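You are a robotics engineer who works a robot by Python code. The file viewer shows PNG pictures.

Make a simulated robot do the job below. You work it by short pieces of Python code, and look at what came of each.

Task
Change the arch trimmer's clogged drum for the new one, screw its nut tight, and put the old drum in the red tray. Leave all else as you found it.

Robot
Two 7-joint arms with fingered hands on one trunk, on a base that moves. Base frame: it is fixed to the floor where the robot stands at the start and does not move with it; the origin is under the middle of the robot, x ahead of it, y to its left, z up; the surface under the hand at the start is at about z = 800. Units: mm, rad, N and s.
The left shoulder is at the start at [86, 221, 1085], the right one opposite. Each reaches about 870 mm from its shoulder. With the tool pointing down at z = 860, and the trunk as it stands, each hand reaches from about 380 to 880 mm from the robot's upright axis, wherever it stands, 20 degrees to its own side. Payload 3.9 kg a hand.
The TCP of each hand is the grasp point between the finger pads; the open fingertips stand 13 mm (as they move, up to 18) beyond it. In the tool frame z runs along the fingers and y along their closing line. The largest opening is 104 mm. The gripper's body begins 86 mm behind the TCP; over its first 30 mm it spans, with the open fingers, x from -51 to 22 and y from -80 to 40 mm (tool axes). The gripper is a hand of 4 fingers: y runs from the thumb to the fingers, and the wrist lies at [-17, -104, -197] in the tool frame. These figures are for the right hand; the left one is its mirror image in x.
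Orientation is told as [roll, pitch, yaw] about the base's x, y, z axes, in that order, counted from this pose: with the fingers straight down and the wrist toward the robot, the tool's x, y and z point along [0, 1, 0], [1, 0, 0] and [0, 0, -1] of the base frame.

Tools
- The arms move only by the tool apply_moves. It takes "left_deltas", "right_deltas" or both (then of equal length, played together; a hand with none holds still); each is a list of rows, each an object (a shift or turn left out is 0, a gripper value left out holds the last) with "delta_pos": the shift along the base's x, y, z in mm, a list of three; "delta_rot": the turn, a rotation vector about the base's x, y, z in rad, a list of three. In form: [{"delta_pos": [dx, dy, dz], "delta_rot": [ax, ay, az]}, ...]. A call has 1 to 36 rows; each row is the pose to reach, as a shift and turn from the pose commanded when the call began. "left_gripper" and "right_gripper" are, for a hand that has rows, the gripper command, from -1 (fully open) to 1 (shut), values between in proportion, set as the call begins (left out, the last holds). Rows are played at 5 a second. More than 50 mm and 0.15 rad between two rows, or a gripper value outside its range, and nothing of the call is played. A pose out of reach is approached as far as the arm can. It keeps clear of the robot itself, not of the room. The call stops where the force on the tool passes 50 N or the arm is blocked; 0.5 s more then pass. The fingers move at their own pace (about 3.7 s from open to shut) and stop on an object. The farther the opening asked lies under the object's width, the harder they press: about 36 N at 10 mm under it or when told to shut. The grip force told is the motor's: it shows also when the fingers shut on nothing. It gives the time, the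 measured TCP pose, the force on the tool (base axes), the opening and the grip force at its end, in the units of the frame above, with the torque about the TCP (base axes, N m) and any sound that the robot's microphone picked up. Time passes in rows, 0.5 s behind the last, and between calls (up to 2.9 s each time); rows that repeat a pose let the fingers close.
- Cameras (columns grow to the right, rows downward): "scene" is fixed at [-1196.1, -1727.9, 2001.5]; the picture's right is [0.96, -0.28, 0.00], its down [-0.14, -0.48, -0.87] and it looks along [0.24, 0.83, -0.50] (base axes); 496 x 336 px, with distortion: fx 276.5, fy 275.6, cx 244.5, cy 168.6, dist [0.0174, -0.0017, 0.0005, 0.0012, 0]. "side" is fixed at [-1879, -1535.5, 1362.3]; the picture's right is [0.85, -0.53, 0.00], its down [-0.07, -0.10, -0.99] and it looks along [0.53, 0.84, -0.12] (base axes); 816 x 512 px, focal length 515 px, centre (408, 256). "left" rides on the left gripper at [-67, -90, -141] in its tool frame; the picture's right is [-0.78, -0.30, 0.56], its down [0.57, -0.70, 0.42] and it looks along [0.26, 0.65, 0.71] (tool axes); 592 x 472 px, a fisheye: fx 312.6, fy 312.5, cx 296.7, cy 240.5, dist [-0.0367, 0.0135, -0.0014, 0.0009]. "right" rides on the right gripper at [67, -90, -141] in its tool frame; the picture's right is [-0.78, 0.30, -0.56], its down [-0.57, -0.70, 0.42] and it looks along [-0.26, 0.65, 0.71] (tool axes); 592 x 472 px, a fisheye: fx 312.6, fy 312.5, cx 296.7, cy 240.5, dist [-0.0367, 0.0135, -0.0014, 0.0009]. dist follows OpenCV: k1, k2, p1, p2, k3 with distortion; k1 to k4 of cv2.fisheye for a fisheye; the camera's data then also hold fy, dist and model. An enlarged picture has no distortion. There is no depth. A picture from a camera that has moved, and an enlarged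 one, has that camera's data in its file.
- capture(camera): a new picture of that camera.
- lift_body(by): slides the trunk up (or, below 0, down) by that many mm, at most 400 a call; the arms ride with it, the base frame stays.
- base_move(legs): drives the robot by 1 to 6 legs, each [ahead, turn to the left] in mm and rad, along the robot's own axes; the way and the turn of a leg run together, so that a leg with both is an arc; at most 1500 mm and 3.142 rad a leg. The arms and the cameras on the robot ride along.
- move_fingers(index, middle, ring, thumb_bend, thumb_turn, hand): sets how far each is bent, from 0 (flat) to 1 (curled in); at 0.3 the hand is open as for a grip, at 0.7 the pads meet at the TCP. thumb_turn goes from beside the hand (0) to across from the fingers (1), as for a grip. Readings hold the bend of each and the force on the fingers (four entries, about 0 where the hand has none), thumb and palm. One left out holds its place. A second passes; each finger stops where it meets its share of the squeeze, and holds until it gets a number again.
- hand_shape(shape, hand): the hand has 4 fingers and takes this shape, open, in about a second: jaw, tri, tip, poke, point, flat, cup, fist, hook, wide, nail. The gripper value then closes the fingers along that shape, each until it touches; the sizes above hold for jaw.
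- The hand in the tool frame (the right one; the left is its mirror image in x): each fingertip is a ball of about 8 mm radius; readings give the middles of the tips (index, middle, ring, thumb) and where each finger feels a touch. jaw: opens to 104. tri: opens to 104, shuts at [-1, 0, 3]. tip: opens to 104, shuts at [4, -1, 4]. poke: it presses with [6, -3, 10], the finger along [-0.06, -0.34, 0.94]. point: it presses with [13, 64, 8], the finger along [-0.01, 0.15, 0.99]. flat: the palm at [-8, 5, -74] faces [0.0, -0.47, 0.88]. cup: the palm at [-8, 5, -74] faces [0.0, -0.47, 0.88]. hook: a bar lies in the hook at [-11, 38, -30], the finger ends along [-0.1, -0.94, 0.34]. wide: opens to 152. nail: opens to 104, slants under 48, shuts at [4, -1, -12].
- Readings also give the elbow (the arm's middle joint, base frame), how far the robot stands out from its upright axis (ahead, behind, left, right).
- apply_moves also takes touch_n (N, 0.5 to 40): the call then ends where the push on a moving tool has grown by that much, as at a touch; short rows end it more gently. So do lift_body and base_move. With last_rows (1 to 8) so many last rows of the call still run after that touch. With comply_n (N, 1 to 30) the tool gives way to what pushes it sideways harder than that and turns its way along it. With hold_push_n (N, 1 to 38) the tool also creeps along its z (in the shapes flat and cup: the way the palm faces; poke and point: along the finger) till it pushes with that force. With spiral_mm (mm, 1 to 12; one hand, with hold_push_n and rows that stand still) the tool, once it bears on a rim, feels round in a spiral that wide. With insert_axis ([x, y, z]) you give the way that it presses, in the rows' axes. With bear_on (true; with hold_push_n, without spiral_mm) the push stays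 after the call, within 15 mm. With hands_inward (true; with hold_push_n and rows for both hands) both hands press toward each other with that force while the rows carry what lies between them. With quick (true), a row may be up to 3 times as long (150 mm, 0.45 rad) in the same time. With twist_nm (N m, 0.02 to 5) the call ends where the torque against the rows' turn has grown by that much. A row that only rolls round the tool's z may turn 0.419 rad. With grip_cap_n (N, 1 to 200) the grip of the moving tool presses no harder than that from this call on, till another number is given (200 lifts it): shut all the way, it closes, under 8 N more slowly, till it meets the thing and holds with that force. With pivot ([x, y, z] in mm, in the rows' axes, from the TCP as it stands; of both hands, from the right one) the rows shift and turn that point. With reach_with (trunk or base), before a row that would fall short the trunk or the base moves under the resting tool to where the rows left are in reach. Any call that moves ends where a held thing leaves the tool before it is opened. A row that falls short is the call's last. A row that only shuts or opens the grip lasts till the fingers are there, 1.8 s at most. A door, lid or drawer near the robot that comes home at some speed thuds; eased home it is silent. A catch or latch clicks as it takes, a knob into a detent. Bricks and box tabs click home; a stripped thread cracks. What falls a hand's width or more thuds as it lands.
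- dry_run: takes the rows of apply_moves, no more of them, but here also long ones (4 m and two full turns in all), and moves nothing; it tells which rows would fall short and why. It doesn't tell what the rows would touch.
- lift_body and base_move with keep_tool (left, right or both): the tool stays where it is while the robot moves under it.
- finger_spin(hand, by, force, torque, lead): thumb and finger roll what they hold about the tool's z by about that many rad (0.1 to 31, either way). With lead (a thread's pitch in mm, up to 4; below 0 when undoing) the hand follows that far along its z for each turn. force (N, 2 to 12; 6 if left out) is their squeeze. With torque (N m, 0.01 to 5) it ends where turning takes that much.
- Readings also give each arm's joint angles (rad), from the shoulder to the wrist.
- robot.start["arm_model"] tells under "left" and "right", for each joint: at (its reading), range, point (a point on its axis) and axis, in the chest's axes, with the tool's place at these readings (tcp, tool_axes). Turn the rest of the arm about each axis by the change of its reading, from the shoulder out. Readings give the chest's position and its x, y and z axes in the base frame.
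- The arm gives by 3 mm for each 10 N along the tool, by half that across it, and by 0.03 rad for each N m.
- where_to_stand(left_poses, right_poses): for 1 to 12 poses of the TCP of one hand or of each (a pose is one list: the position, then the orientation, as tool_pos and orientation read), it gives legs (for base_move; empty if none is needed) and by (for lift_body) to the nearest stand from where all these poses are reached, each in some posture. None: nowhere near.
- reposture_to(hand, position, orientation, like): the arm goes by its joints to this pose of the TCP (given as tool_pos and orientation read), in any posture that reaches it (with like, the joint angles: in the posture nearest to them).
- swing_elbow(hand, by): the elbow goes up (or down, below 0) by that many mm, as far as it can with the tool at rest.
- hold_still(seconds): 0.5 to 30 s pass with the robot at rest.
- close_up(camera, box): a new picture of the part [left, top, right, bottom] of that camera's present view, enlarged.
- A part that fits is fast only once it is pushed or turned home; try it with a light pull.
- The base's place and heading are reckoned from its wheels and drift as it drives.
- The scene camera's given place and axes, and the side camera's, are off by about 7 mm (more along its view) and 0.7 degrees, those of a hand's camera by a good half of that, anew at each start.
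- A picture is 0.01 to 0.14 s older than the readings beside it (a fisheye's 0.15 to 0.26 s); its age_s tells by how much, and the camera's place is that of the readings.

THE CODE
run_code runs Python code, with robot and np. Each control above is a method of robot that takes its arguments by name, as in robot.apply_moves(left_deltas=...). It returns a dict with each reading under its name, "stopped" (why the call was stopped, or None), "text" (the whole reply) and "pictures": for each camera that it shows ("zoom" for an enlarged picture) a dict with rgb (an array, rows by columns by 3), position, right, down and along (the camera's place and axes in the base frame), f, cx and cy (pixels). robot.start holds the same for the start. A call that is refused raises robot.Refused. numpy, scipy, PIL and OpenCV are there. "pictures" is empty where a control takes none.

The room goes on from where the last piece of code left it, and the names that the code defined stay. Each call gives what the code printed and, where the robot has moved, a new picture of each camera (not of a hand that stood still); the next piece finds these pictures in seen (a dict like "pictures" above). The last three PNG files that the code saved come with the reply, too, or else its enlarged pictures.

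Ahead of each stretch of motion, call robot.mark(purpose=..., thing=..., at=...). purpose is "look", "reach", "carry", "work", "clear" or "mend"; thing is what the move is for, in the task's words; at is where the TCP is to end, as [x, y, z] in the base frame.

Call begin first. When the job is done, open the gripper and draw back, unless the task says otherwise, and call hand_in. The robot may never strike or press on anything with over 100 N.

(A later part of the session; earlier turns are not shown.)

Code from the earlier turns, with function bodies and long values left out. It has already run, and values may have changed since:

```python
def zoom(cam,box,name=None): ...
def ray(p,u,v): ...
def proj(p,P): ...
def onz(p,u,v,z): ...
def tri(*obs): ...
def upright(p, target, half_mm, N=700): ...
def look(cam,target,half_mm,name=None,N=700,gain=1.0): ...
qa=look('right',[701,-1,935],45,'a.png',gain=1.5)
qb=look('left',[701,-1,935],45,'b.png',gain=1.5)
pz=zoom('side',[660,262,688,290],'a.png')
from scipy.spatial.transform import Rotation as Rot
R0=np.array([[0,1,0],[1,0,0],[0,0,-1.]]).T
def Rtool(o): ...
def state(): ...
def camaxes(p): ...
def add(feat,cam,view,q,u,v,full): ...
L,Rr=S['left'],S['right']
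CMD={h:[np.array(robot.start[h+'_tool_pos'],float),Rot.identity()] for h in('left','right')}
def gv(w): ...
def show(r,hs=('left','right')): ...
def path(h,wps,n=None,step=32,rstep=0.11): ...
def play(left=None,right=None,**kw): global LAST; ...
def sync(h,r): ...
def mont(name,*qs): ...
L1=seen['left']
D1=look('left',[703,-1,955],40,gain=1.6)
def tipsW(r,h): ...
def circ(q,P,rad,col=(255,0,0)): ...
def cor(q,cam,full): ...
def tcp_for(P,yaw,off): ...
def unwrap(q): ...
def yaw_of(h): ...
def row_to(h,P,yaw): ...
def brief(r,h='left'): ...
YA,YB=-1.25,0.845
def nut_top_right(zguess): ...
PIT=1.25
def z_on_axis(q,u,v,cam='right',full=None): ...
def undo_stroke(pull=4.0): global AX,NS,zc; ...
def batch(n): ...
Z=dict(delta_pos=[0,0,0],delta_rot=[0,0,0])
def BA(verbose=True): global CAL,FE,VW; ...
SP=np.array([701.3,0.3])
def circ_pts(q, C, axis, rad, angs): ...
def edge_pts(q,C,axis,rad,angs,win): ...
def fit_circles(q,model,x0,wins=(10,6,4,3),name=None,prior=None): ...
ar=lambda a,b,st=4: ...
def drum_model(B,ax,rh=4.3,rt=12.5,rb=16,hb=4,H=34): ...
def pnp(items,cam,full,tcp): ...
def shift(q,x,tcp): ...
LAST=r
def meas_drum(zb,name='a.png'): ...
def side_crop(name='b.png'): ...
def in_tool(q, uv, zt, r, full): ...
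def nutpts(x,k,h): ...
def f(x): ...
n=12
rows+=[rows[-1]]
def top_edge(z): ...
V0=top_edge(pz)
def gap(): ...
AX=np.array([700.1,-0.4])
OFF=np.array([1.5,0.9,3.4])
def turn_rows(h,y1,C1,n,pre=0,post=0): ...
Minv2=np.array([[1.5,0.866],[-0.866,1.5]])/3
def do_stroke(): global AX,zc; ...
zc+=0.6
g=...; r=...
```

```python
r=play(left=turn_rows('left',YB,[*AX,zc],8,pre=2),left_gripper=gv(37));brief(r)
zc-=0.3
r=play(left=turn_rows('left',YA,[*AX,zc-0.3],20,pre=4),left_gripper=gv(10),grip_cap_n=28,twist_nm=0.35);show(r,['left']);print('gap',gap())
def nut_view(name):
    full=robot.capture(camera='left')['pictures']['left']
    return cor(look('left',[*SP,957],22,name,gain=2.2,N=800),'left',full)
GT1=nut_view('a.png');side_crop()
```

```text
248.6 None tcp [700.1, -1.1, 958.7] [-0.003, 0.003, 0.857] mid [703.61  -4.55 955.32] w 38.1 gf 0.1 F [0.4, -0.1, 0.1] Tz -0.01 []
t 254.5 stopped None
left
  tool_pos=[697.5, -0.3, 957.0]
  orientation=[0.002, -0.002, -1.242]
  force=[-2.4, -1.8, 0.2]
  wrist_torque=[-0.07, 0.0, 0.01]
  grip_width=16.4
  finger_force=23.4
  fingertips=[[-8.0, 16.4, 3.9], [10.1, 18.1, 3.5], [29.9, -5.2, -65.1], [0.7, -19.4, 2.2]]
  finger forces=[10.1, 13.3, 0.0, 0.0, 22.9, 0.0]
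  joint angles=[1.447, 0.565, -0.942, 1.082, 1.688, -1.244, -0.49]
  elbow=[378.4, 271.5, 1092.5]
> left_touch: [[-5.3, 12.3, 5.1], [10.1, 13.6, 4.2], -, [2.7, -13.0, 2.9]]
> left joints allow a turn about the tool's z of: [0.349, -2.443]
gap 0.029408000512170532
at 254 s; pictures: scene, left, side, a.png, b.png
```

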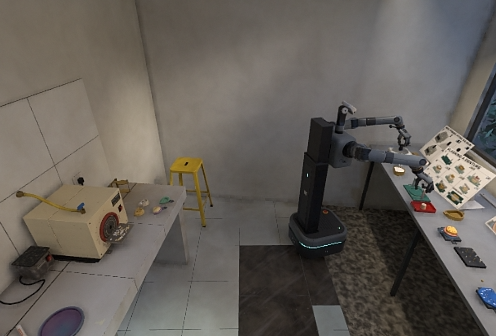

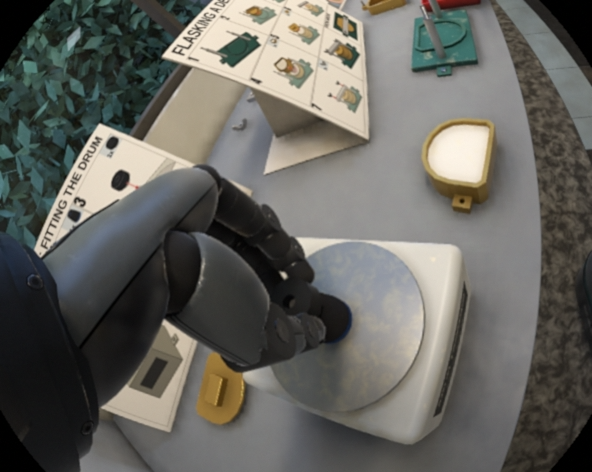

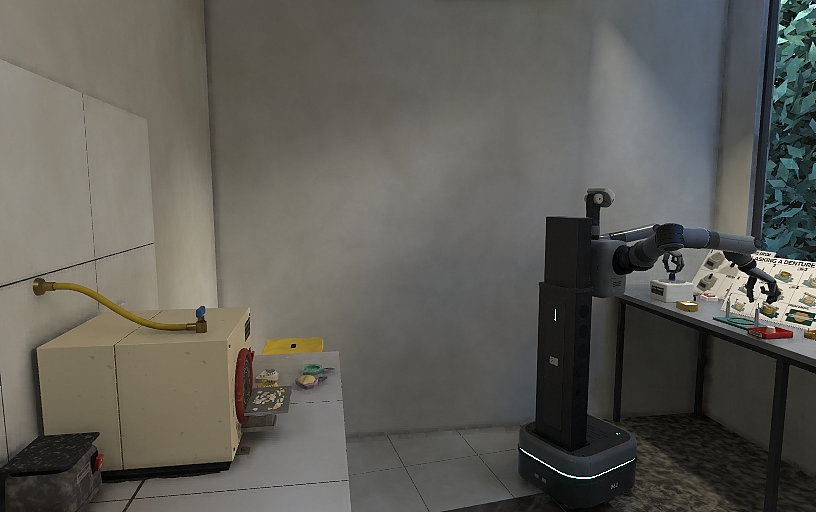

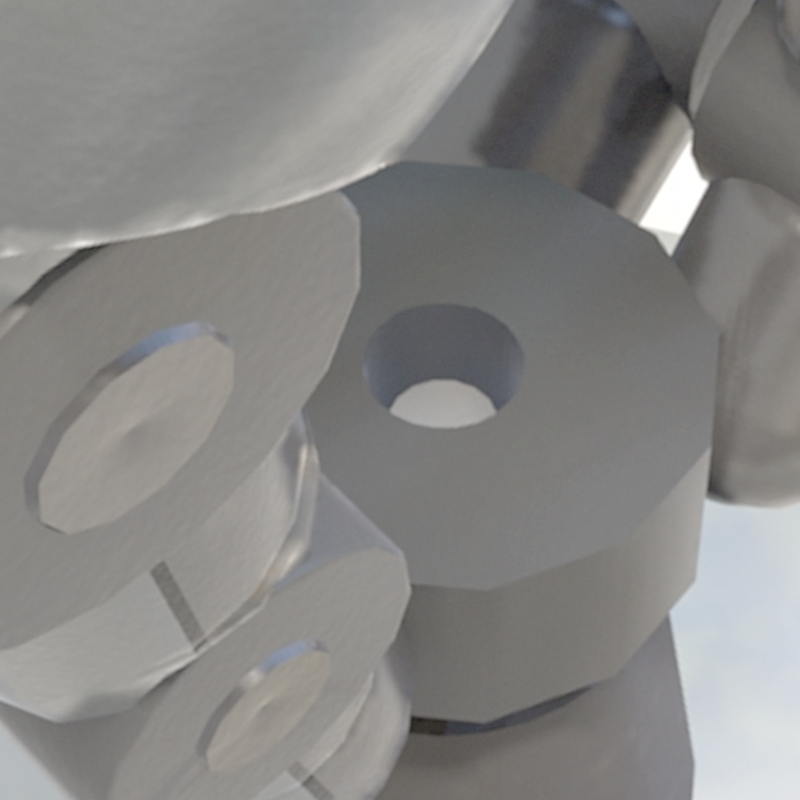

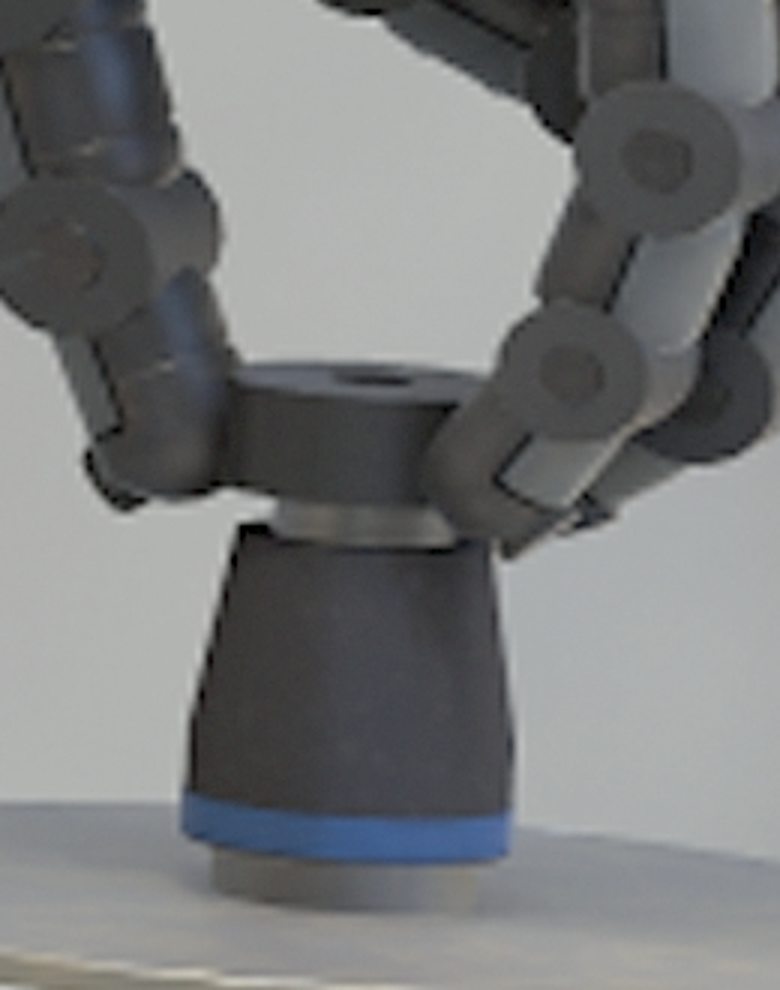

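```python
r=play(left=turn_rows('left',YB,[*AX,zc],8,pre=3),left_gripper=gv(37));brief(r)
r=play(left=turn_rows('left',YA,[*AX,zc-0.3],26,pre=4),left_gripper=gv(10),grip_cap_n=28,twist_nm=0.35);show(r,['left'])
GT1=nut_view('a.png');side_crop()
```

```text
258.1 None tcp [700.2, -1.4, 958.9] [0.003, 0.004, 0.851] mid [703.29  -4.46 955.59] w 38.3 gf 0.1 F [0.1, 0.6, 0.1] Tz -0.01 []
t 265.6 stopped stopped in row 26 (left hand): the torque grew by the amount asked; the commanded pose is now the measured one
left
  tool_pos=[700.4, 2.7, 958.2]
  orientation=[0.002, 0.0, -0.899]
  force=[-0.7, 2.8, 0.4]
  wrist_torque=[-0.03, 0.0, 0.3]
  grip_width=18.0
  finger_force=27.7
  fingertips=[[-9.6, 19.9, 3.6], [12.0, 14.8, 3.3], [29.4, -5.3, -65.2], [0.0, -18.7, 2.2]]
  finger forces=[14.4, 12.2, 0.1, 0.0, 25.6, 0.0]
  joint angles=[1.431, 0.665, -1.045, 1.3, 1.499, -1.108, 0.002]
  elbow=[370.7, 300.8, 1095.6]
> left_touch: [[-7.4, 15.1, 3.1], [7.7, 11.1, 2.8], -, [-0.2, -12.5, 1.5]]
> left joints allow a turn about the tool's z of: [0.698, -2.094]
> stopped in row 26 (left hand): the torque grew by the amount asked; the commanded pose is now the measured one
at 266 s; pictures: scene, left, side, a.png, b.png
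```

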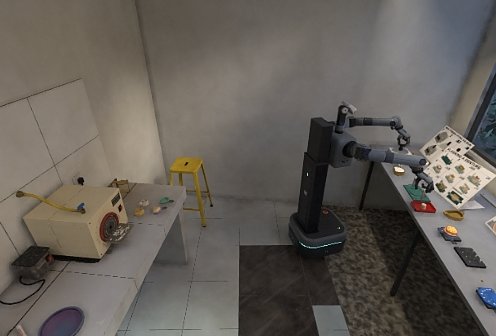

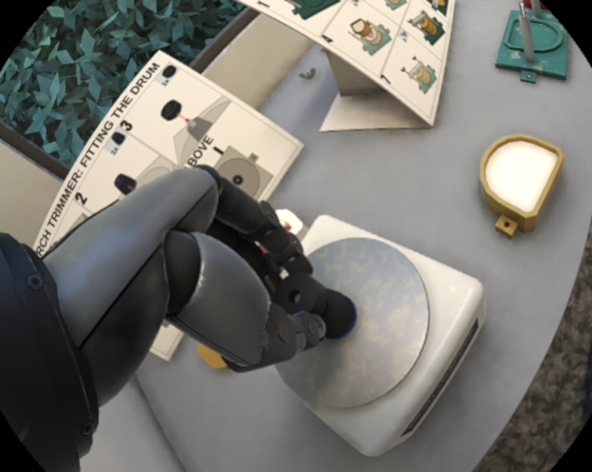

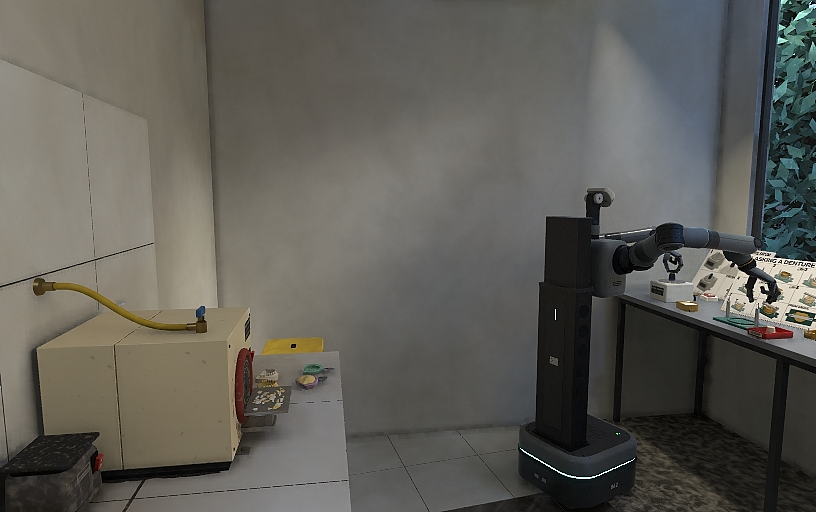

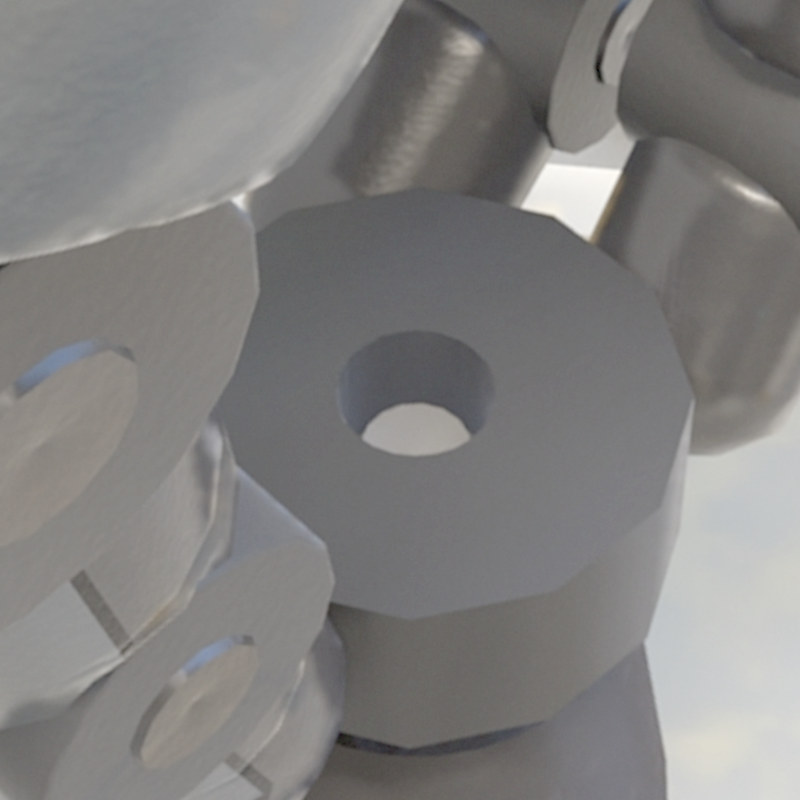

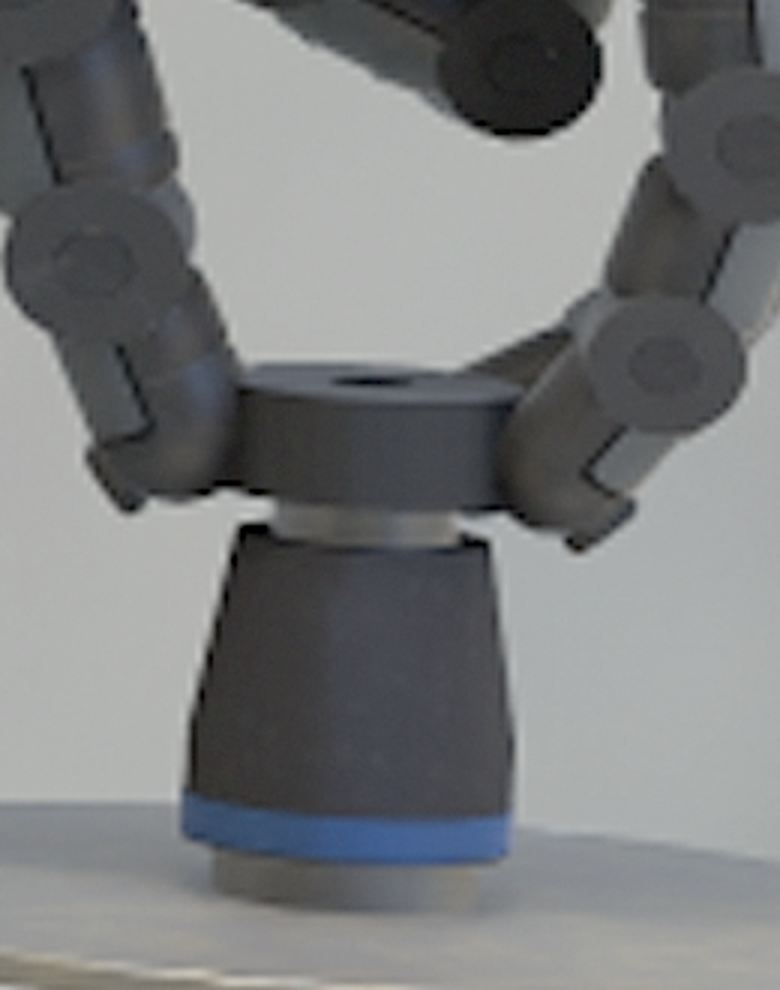

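```python
def vert_angle(q,c,vs):
    C=onz(q,*c,959.2);a=[np.degrees(np.arctan2(*(onz(q,*v,959.2)-C)[1::-1]))%30 for v in vs];return np.round(a,1)
print(vert_angle(GT1,(414.5,393),[(419,186),(555,217),(694,402),(411,618)]))
sync('left',LAST)
piv=[701.0-700.4,0.3-2.7,0]
rows=[dict(delta_pos=[0,0,0],delta_rot=[0,0,-0.025*i]) for i in range(0,13)]
r=play(left=rows,pivot=piv,left_gripper=1.0,grip_cap_n=36,twist_nm=0.22);show(r,['left'])
GT2=nut_view('a.png')
```

```text
[12.7 11.9 11.5 13. ]
t 270.1 stopped None
left
  tool_pos=[701.6, 1.5, 957.6]
  orientation=[-0.002, -0.003, -1.196]
  force=[2.4, 3.2, 0.9]
  wrist_torque=[-0.04, -0.03, 0.5]
  grip_width=16.7
  finger_force=36.2
  fingertips=[[-9.6, 19.9, 3.6], [11.1, 14.4, 2.8], [29.4, -5.3, -65.2], [0.0, -18.7, 2.2]]
  finger forces=[19.5, 19.6, 0.1, 0.0, 35.1, 0.1]
  joint angles=[1.445, 0.576, -0.955, 1.096, 1.67, -1.22, -0.442]
  elbow=[374.3, 274.6, 1091.6]
> left_touch: [[-6.3, 15.4, 4.5], [8.1, 11.2, 3.0], -, [-0.1, -11.5, 1.4]]
> left joints allow a turn about the tool's z of: [0.349, -2.443]
at 270 s; pictures: scene, left, side, a.png
```

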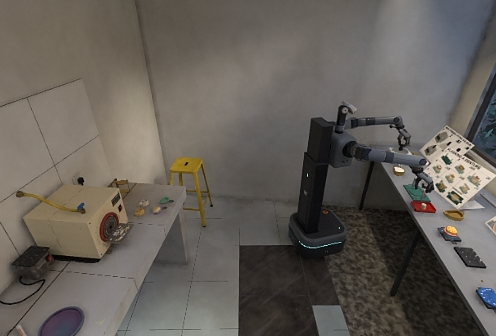

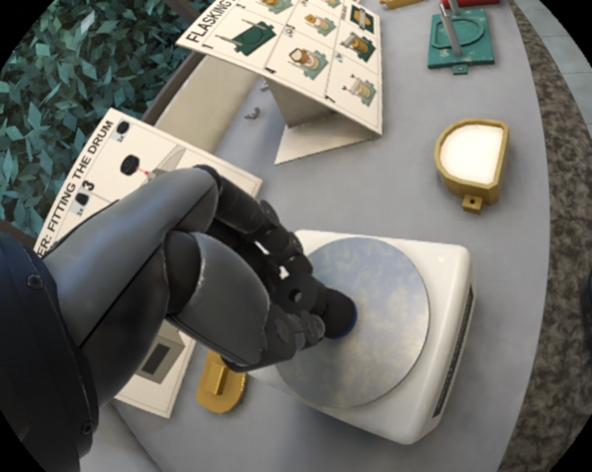

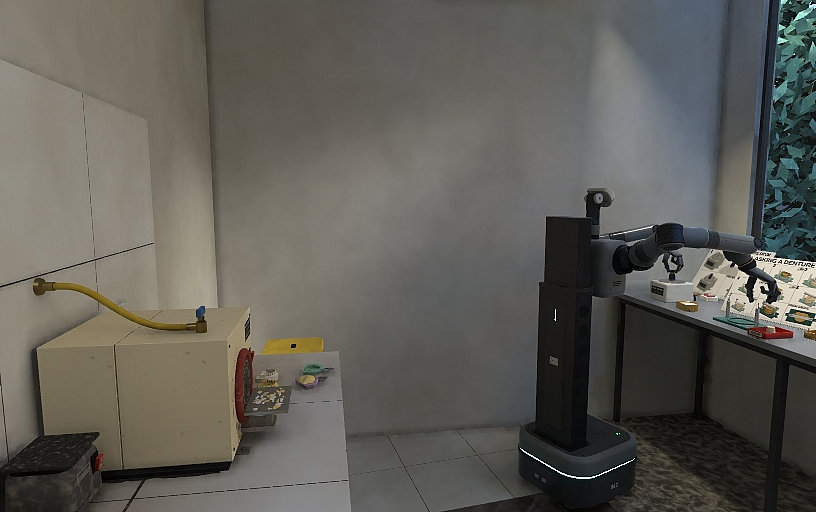

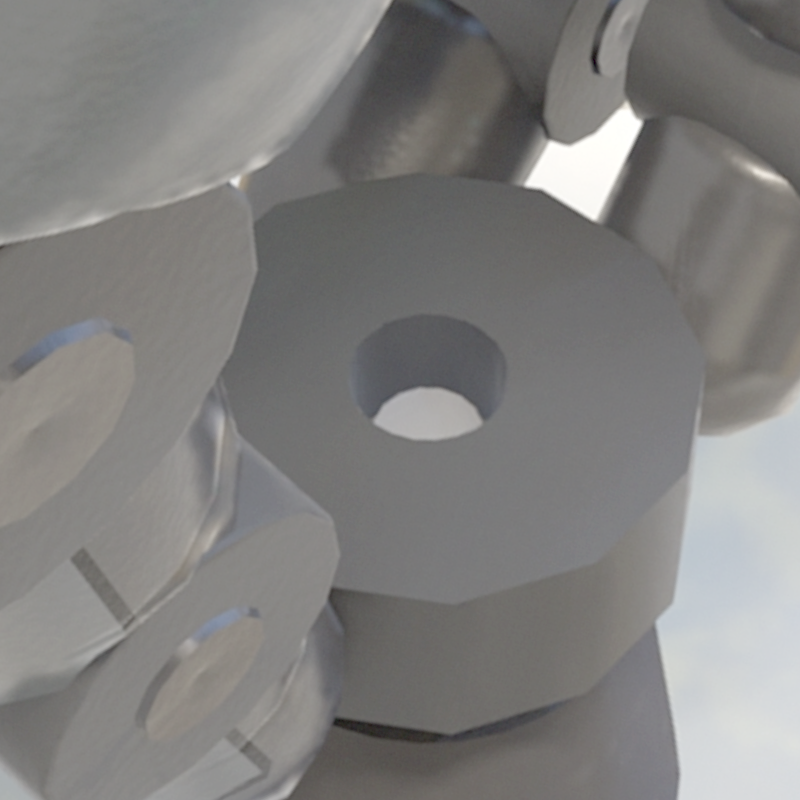

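```python
print([l for l in r['text'].split('\n') if not l.startswith(('left','right'))])
print(vert_angle(GT2,(428.5,377),[(539,189),(453,604),(591,565),(688,476)]))
def depth(q,c,far):
    C=onz(q,*c,959.3)
    zs=np.linspace(950,958,801);v=[proj(q,circ_pts(q,[C[0],C[1],z],[0,0,1],3.0,np.array([180.])))[0][1] for z in zs];z0=zs[np.argmin(np.abs(np.array(v)-far))]
    x,e,o=fit_circles(q,lambda x:[([x[0],x[1],959.3],[0,0,1],x[3],ar(0,360,8)),([x[0],x[1],x[2]],[0,0,1],3.0,ar(140,221,5))],[C[0],C[1],z0,4.3],wins=(3,2,2))
    return round(959.3-x[2],2),round(x[3],2),round(e,2)
print('as found',depth(cor(D1,'left',L1),(342,340),338),depth(cor(qb,'left',L),(336,200),211),depth(cor(qa,'right',Rr),(355,204),214))
print('now',depth(GT1,(414.5,393),402),depth(GT2,(428.5,377),386))
```

```text
['time: 270.1', 'trunk travel left (down, up): [-530.0, 410.0]', 'robot x, y, heading: [1.4, -2.7, 0.002]', 'stands out: [758.0, 235.0, 354.0, 637.0]', 'chest position: [-0.2, -0.2, 1076.6]', 'chest axes: [[1.0, 0.0001, -0.0004], [-0.0001, 1.0, -0.0003], [0.0004, 0.0003, 1.0]]']
[2.2 1.5 0.7 0.8]
as found (np.float64(4.77), np.float64(4.31), 0.37) (np.float64(4.77), np.float64(4.27), 0.23) (np.float64(4.74), np.float64(4.28), 0.24)
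now (np.float64(4.68), np.float64(4.25), 0.5) (np.float64(4.67), np.float64(4.3), 0.36)
at 270 s; pictures: none, as the robot has not moved
```

```python
sync('left',LAST);sync('right',LAST)
robot.mark(purpose='clear',thing='nut',at=[610,160,1060])
lr=[Z]*4+path('left',[([701,1,1000],-1.18),([670,65,1048],-0.85),([610,160,1060],-0.4)],n=13)
rr=[Z]*4+path('right',[([410,-530,1040],-0.9)],n=13)
d=robot.dry_run(left_deltas=lr,right_deltas=rr)['text'];print(d)
if d.startswith('every'):
    r=play(left=lr,right=rr,left_gripper=-1,right_gripper=-1);show(r)
    side_crop('a.png');G1=look('left',[*SP,935],60,gain=1.6);G2=zoom('side',[630,250,816,360],'c.png');mont('b.png',G1)
```

```text
every row is in reach
left fingertips at the last pose, as now bent (base frame): [[624.0, 144.0, 1056.0], [626.0, 164.0, 1057.0], [617.0, 189.0, 1125.0], [592.0, 167.0, 1058.0]]
right fingertips at the last pose, as now bent (base frame): [[436.0, -548.0, 1037.0], [420.0, -561.0, 1037.0], [383.0, -544.0, 1095.0], [392.0, -508.0, 1038.0]]
t 276.0 stopped None
left
  tool_pos=[609.4, 159.5, 1058.6]
  orientation=[0.003, 0.001, -0.407]
  force=[0.0, 0.7, -0.2]
  wrist_torque=[-0.03, -0.02, 0.0]
  grip_width=104.0
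  finger_force=0.0
  fingertips=[[-11.6, 59.2, 2.6], [11.3, 59.3, 3.2], [30.2, -7.2, -54.0], [0.4, -60.1, 1.8]]
  finger forces=[0.1, 0.0, 0.1, 0.1, 0.0, 0.1]
  joint angles=[1.379, 1.279, -0.916, 1.923, 1.471, -1.286, 0.592]
  elbow=[272.1, 439.0, 1142.6]
right
  tool_pos=[410.8, -530.7, 1040.0]
  orientation=[-0.004, 0.001, -0.895]
  force=[0.0, -0.1, 0.3]
  wrist_torque=[0.0, 0.0, 0.02]
  grip_width=99.8
  finger_force=0.0
  fingertips=[[11.8, 57.4, 2.8], [-11.2, 60.6, 4.3], [-30.4, -6.9, -53.8], [-0.1, -60.2, 1.0]]
  finger forces=[0.0, 0.0, 0.0, 0.0, 0.0, 0.0]
  joint angles=[1.33, 2.332, -1.194, 1.904, -1.6, 1.281, -2.271]
  elbow=[-8.4, -466.8, 1205.9]
> left joints allow a turn about the tool's z of: [1.745, -2.618]
> right joints allow a turn about the tool's z of: [0.873, -0.524]
at 276 s; pictures: scene, right, left, side, a.png, c.png, b.png
```

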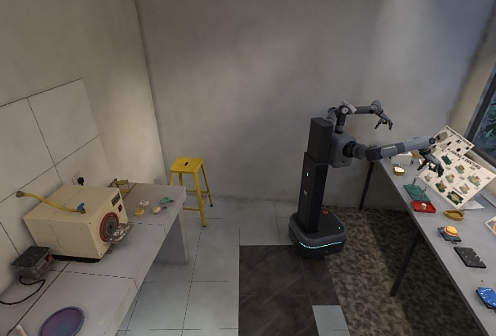

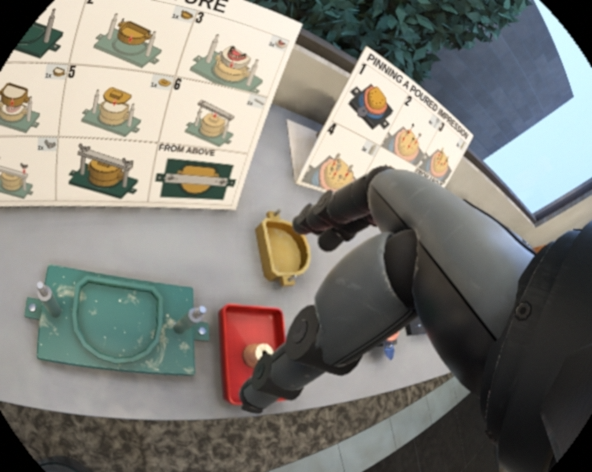

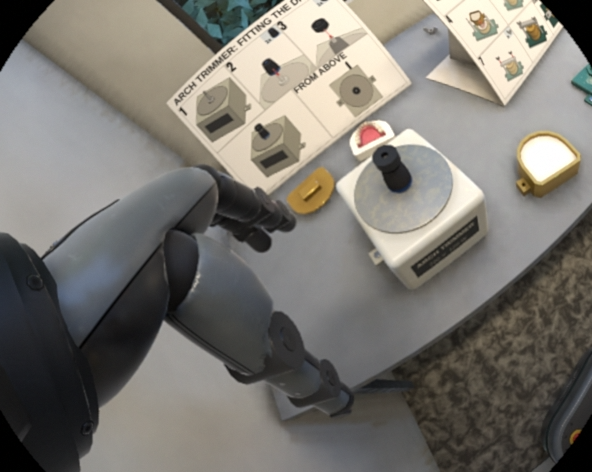

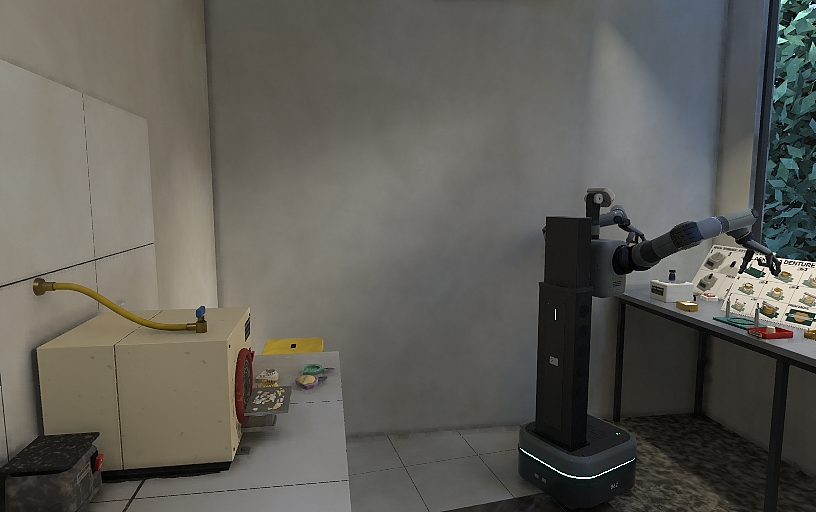

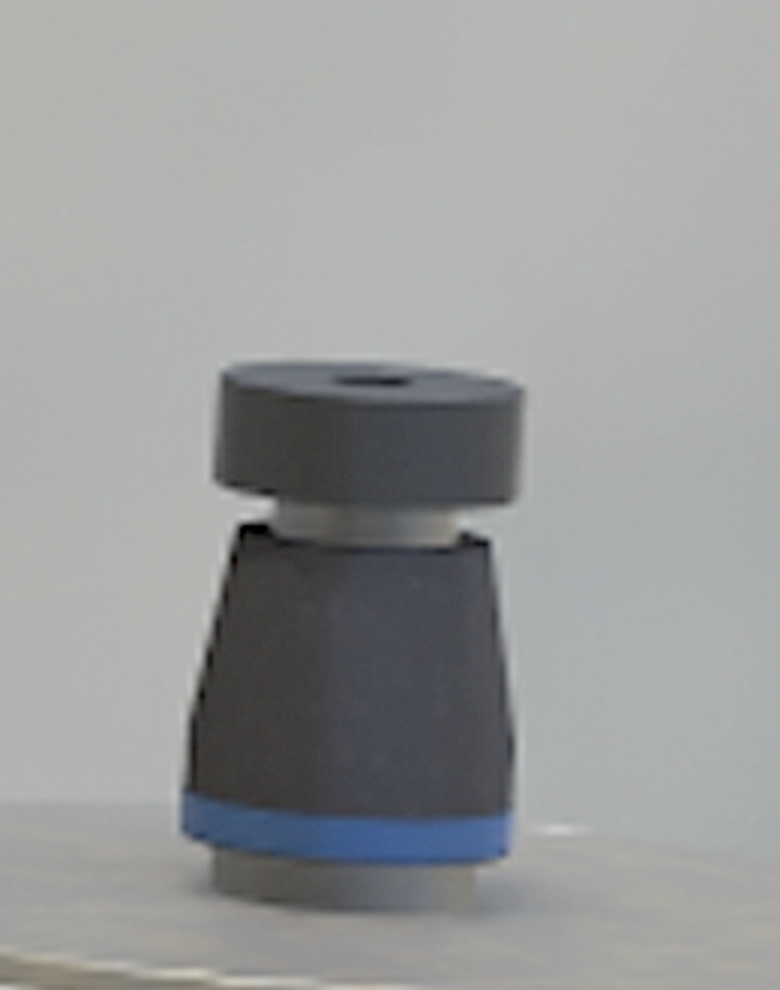

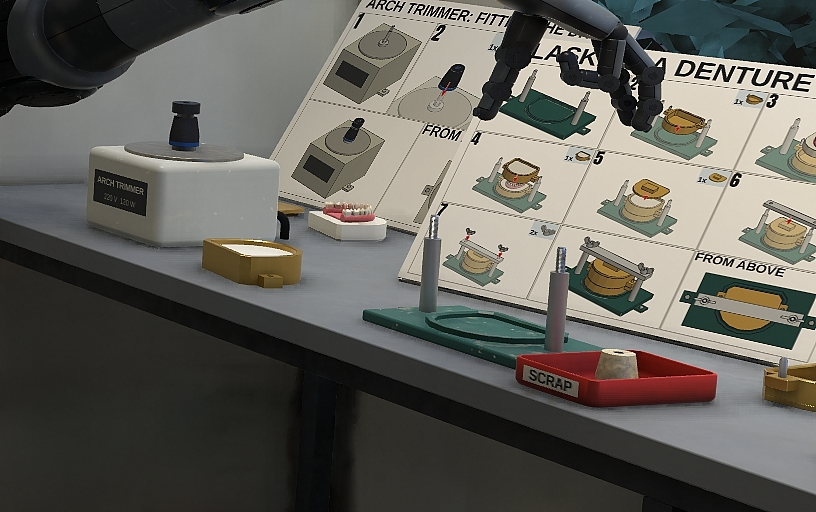

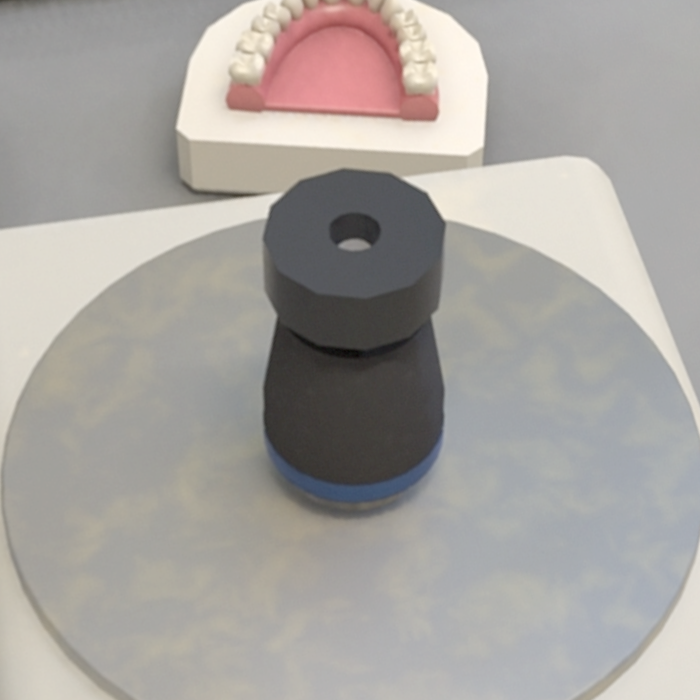

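```python
GT3=nut_view('a.png');print(np.degrees(np.arctan2(GT3['along'][1],GT3['along'][0])),gap())
q=cor(G1,'left',seen['left']);print(vert_angle(q,(355,231.5),[(346,169),(392,174),(446,226),(263,239),(365,299),(316,293)]))
```

```text
-33.6197747175299 -0.011704088438543465
[2.4 2.2 1.8 3.5 2.6 2.5]
at 276 s; pictures: a.png
```

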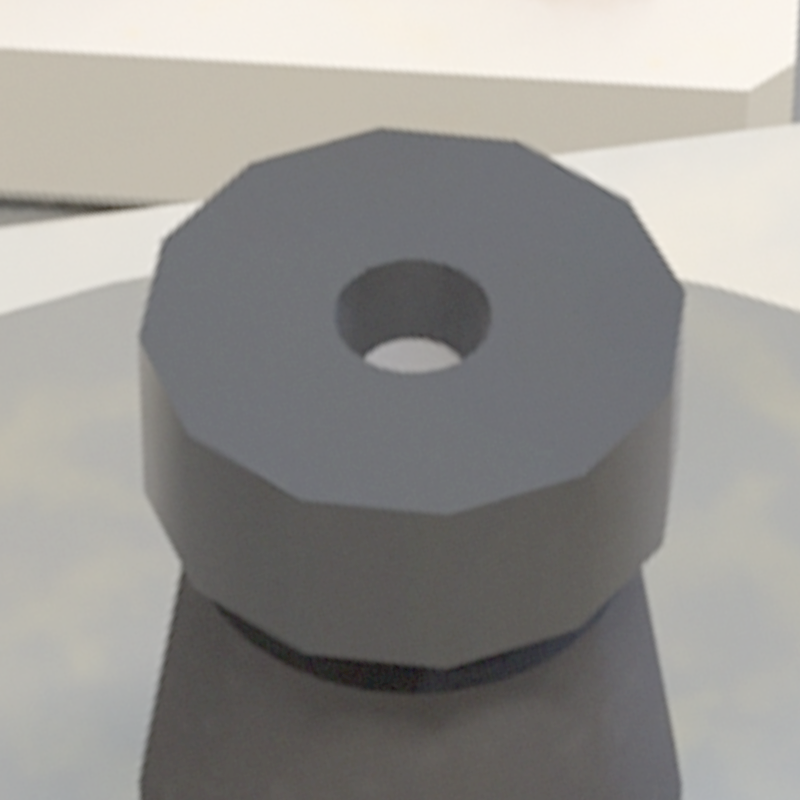

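Request:
hand_in()

```text
Handed in.
```

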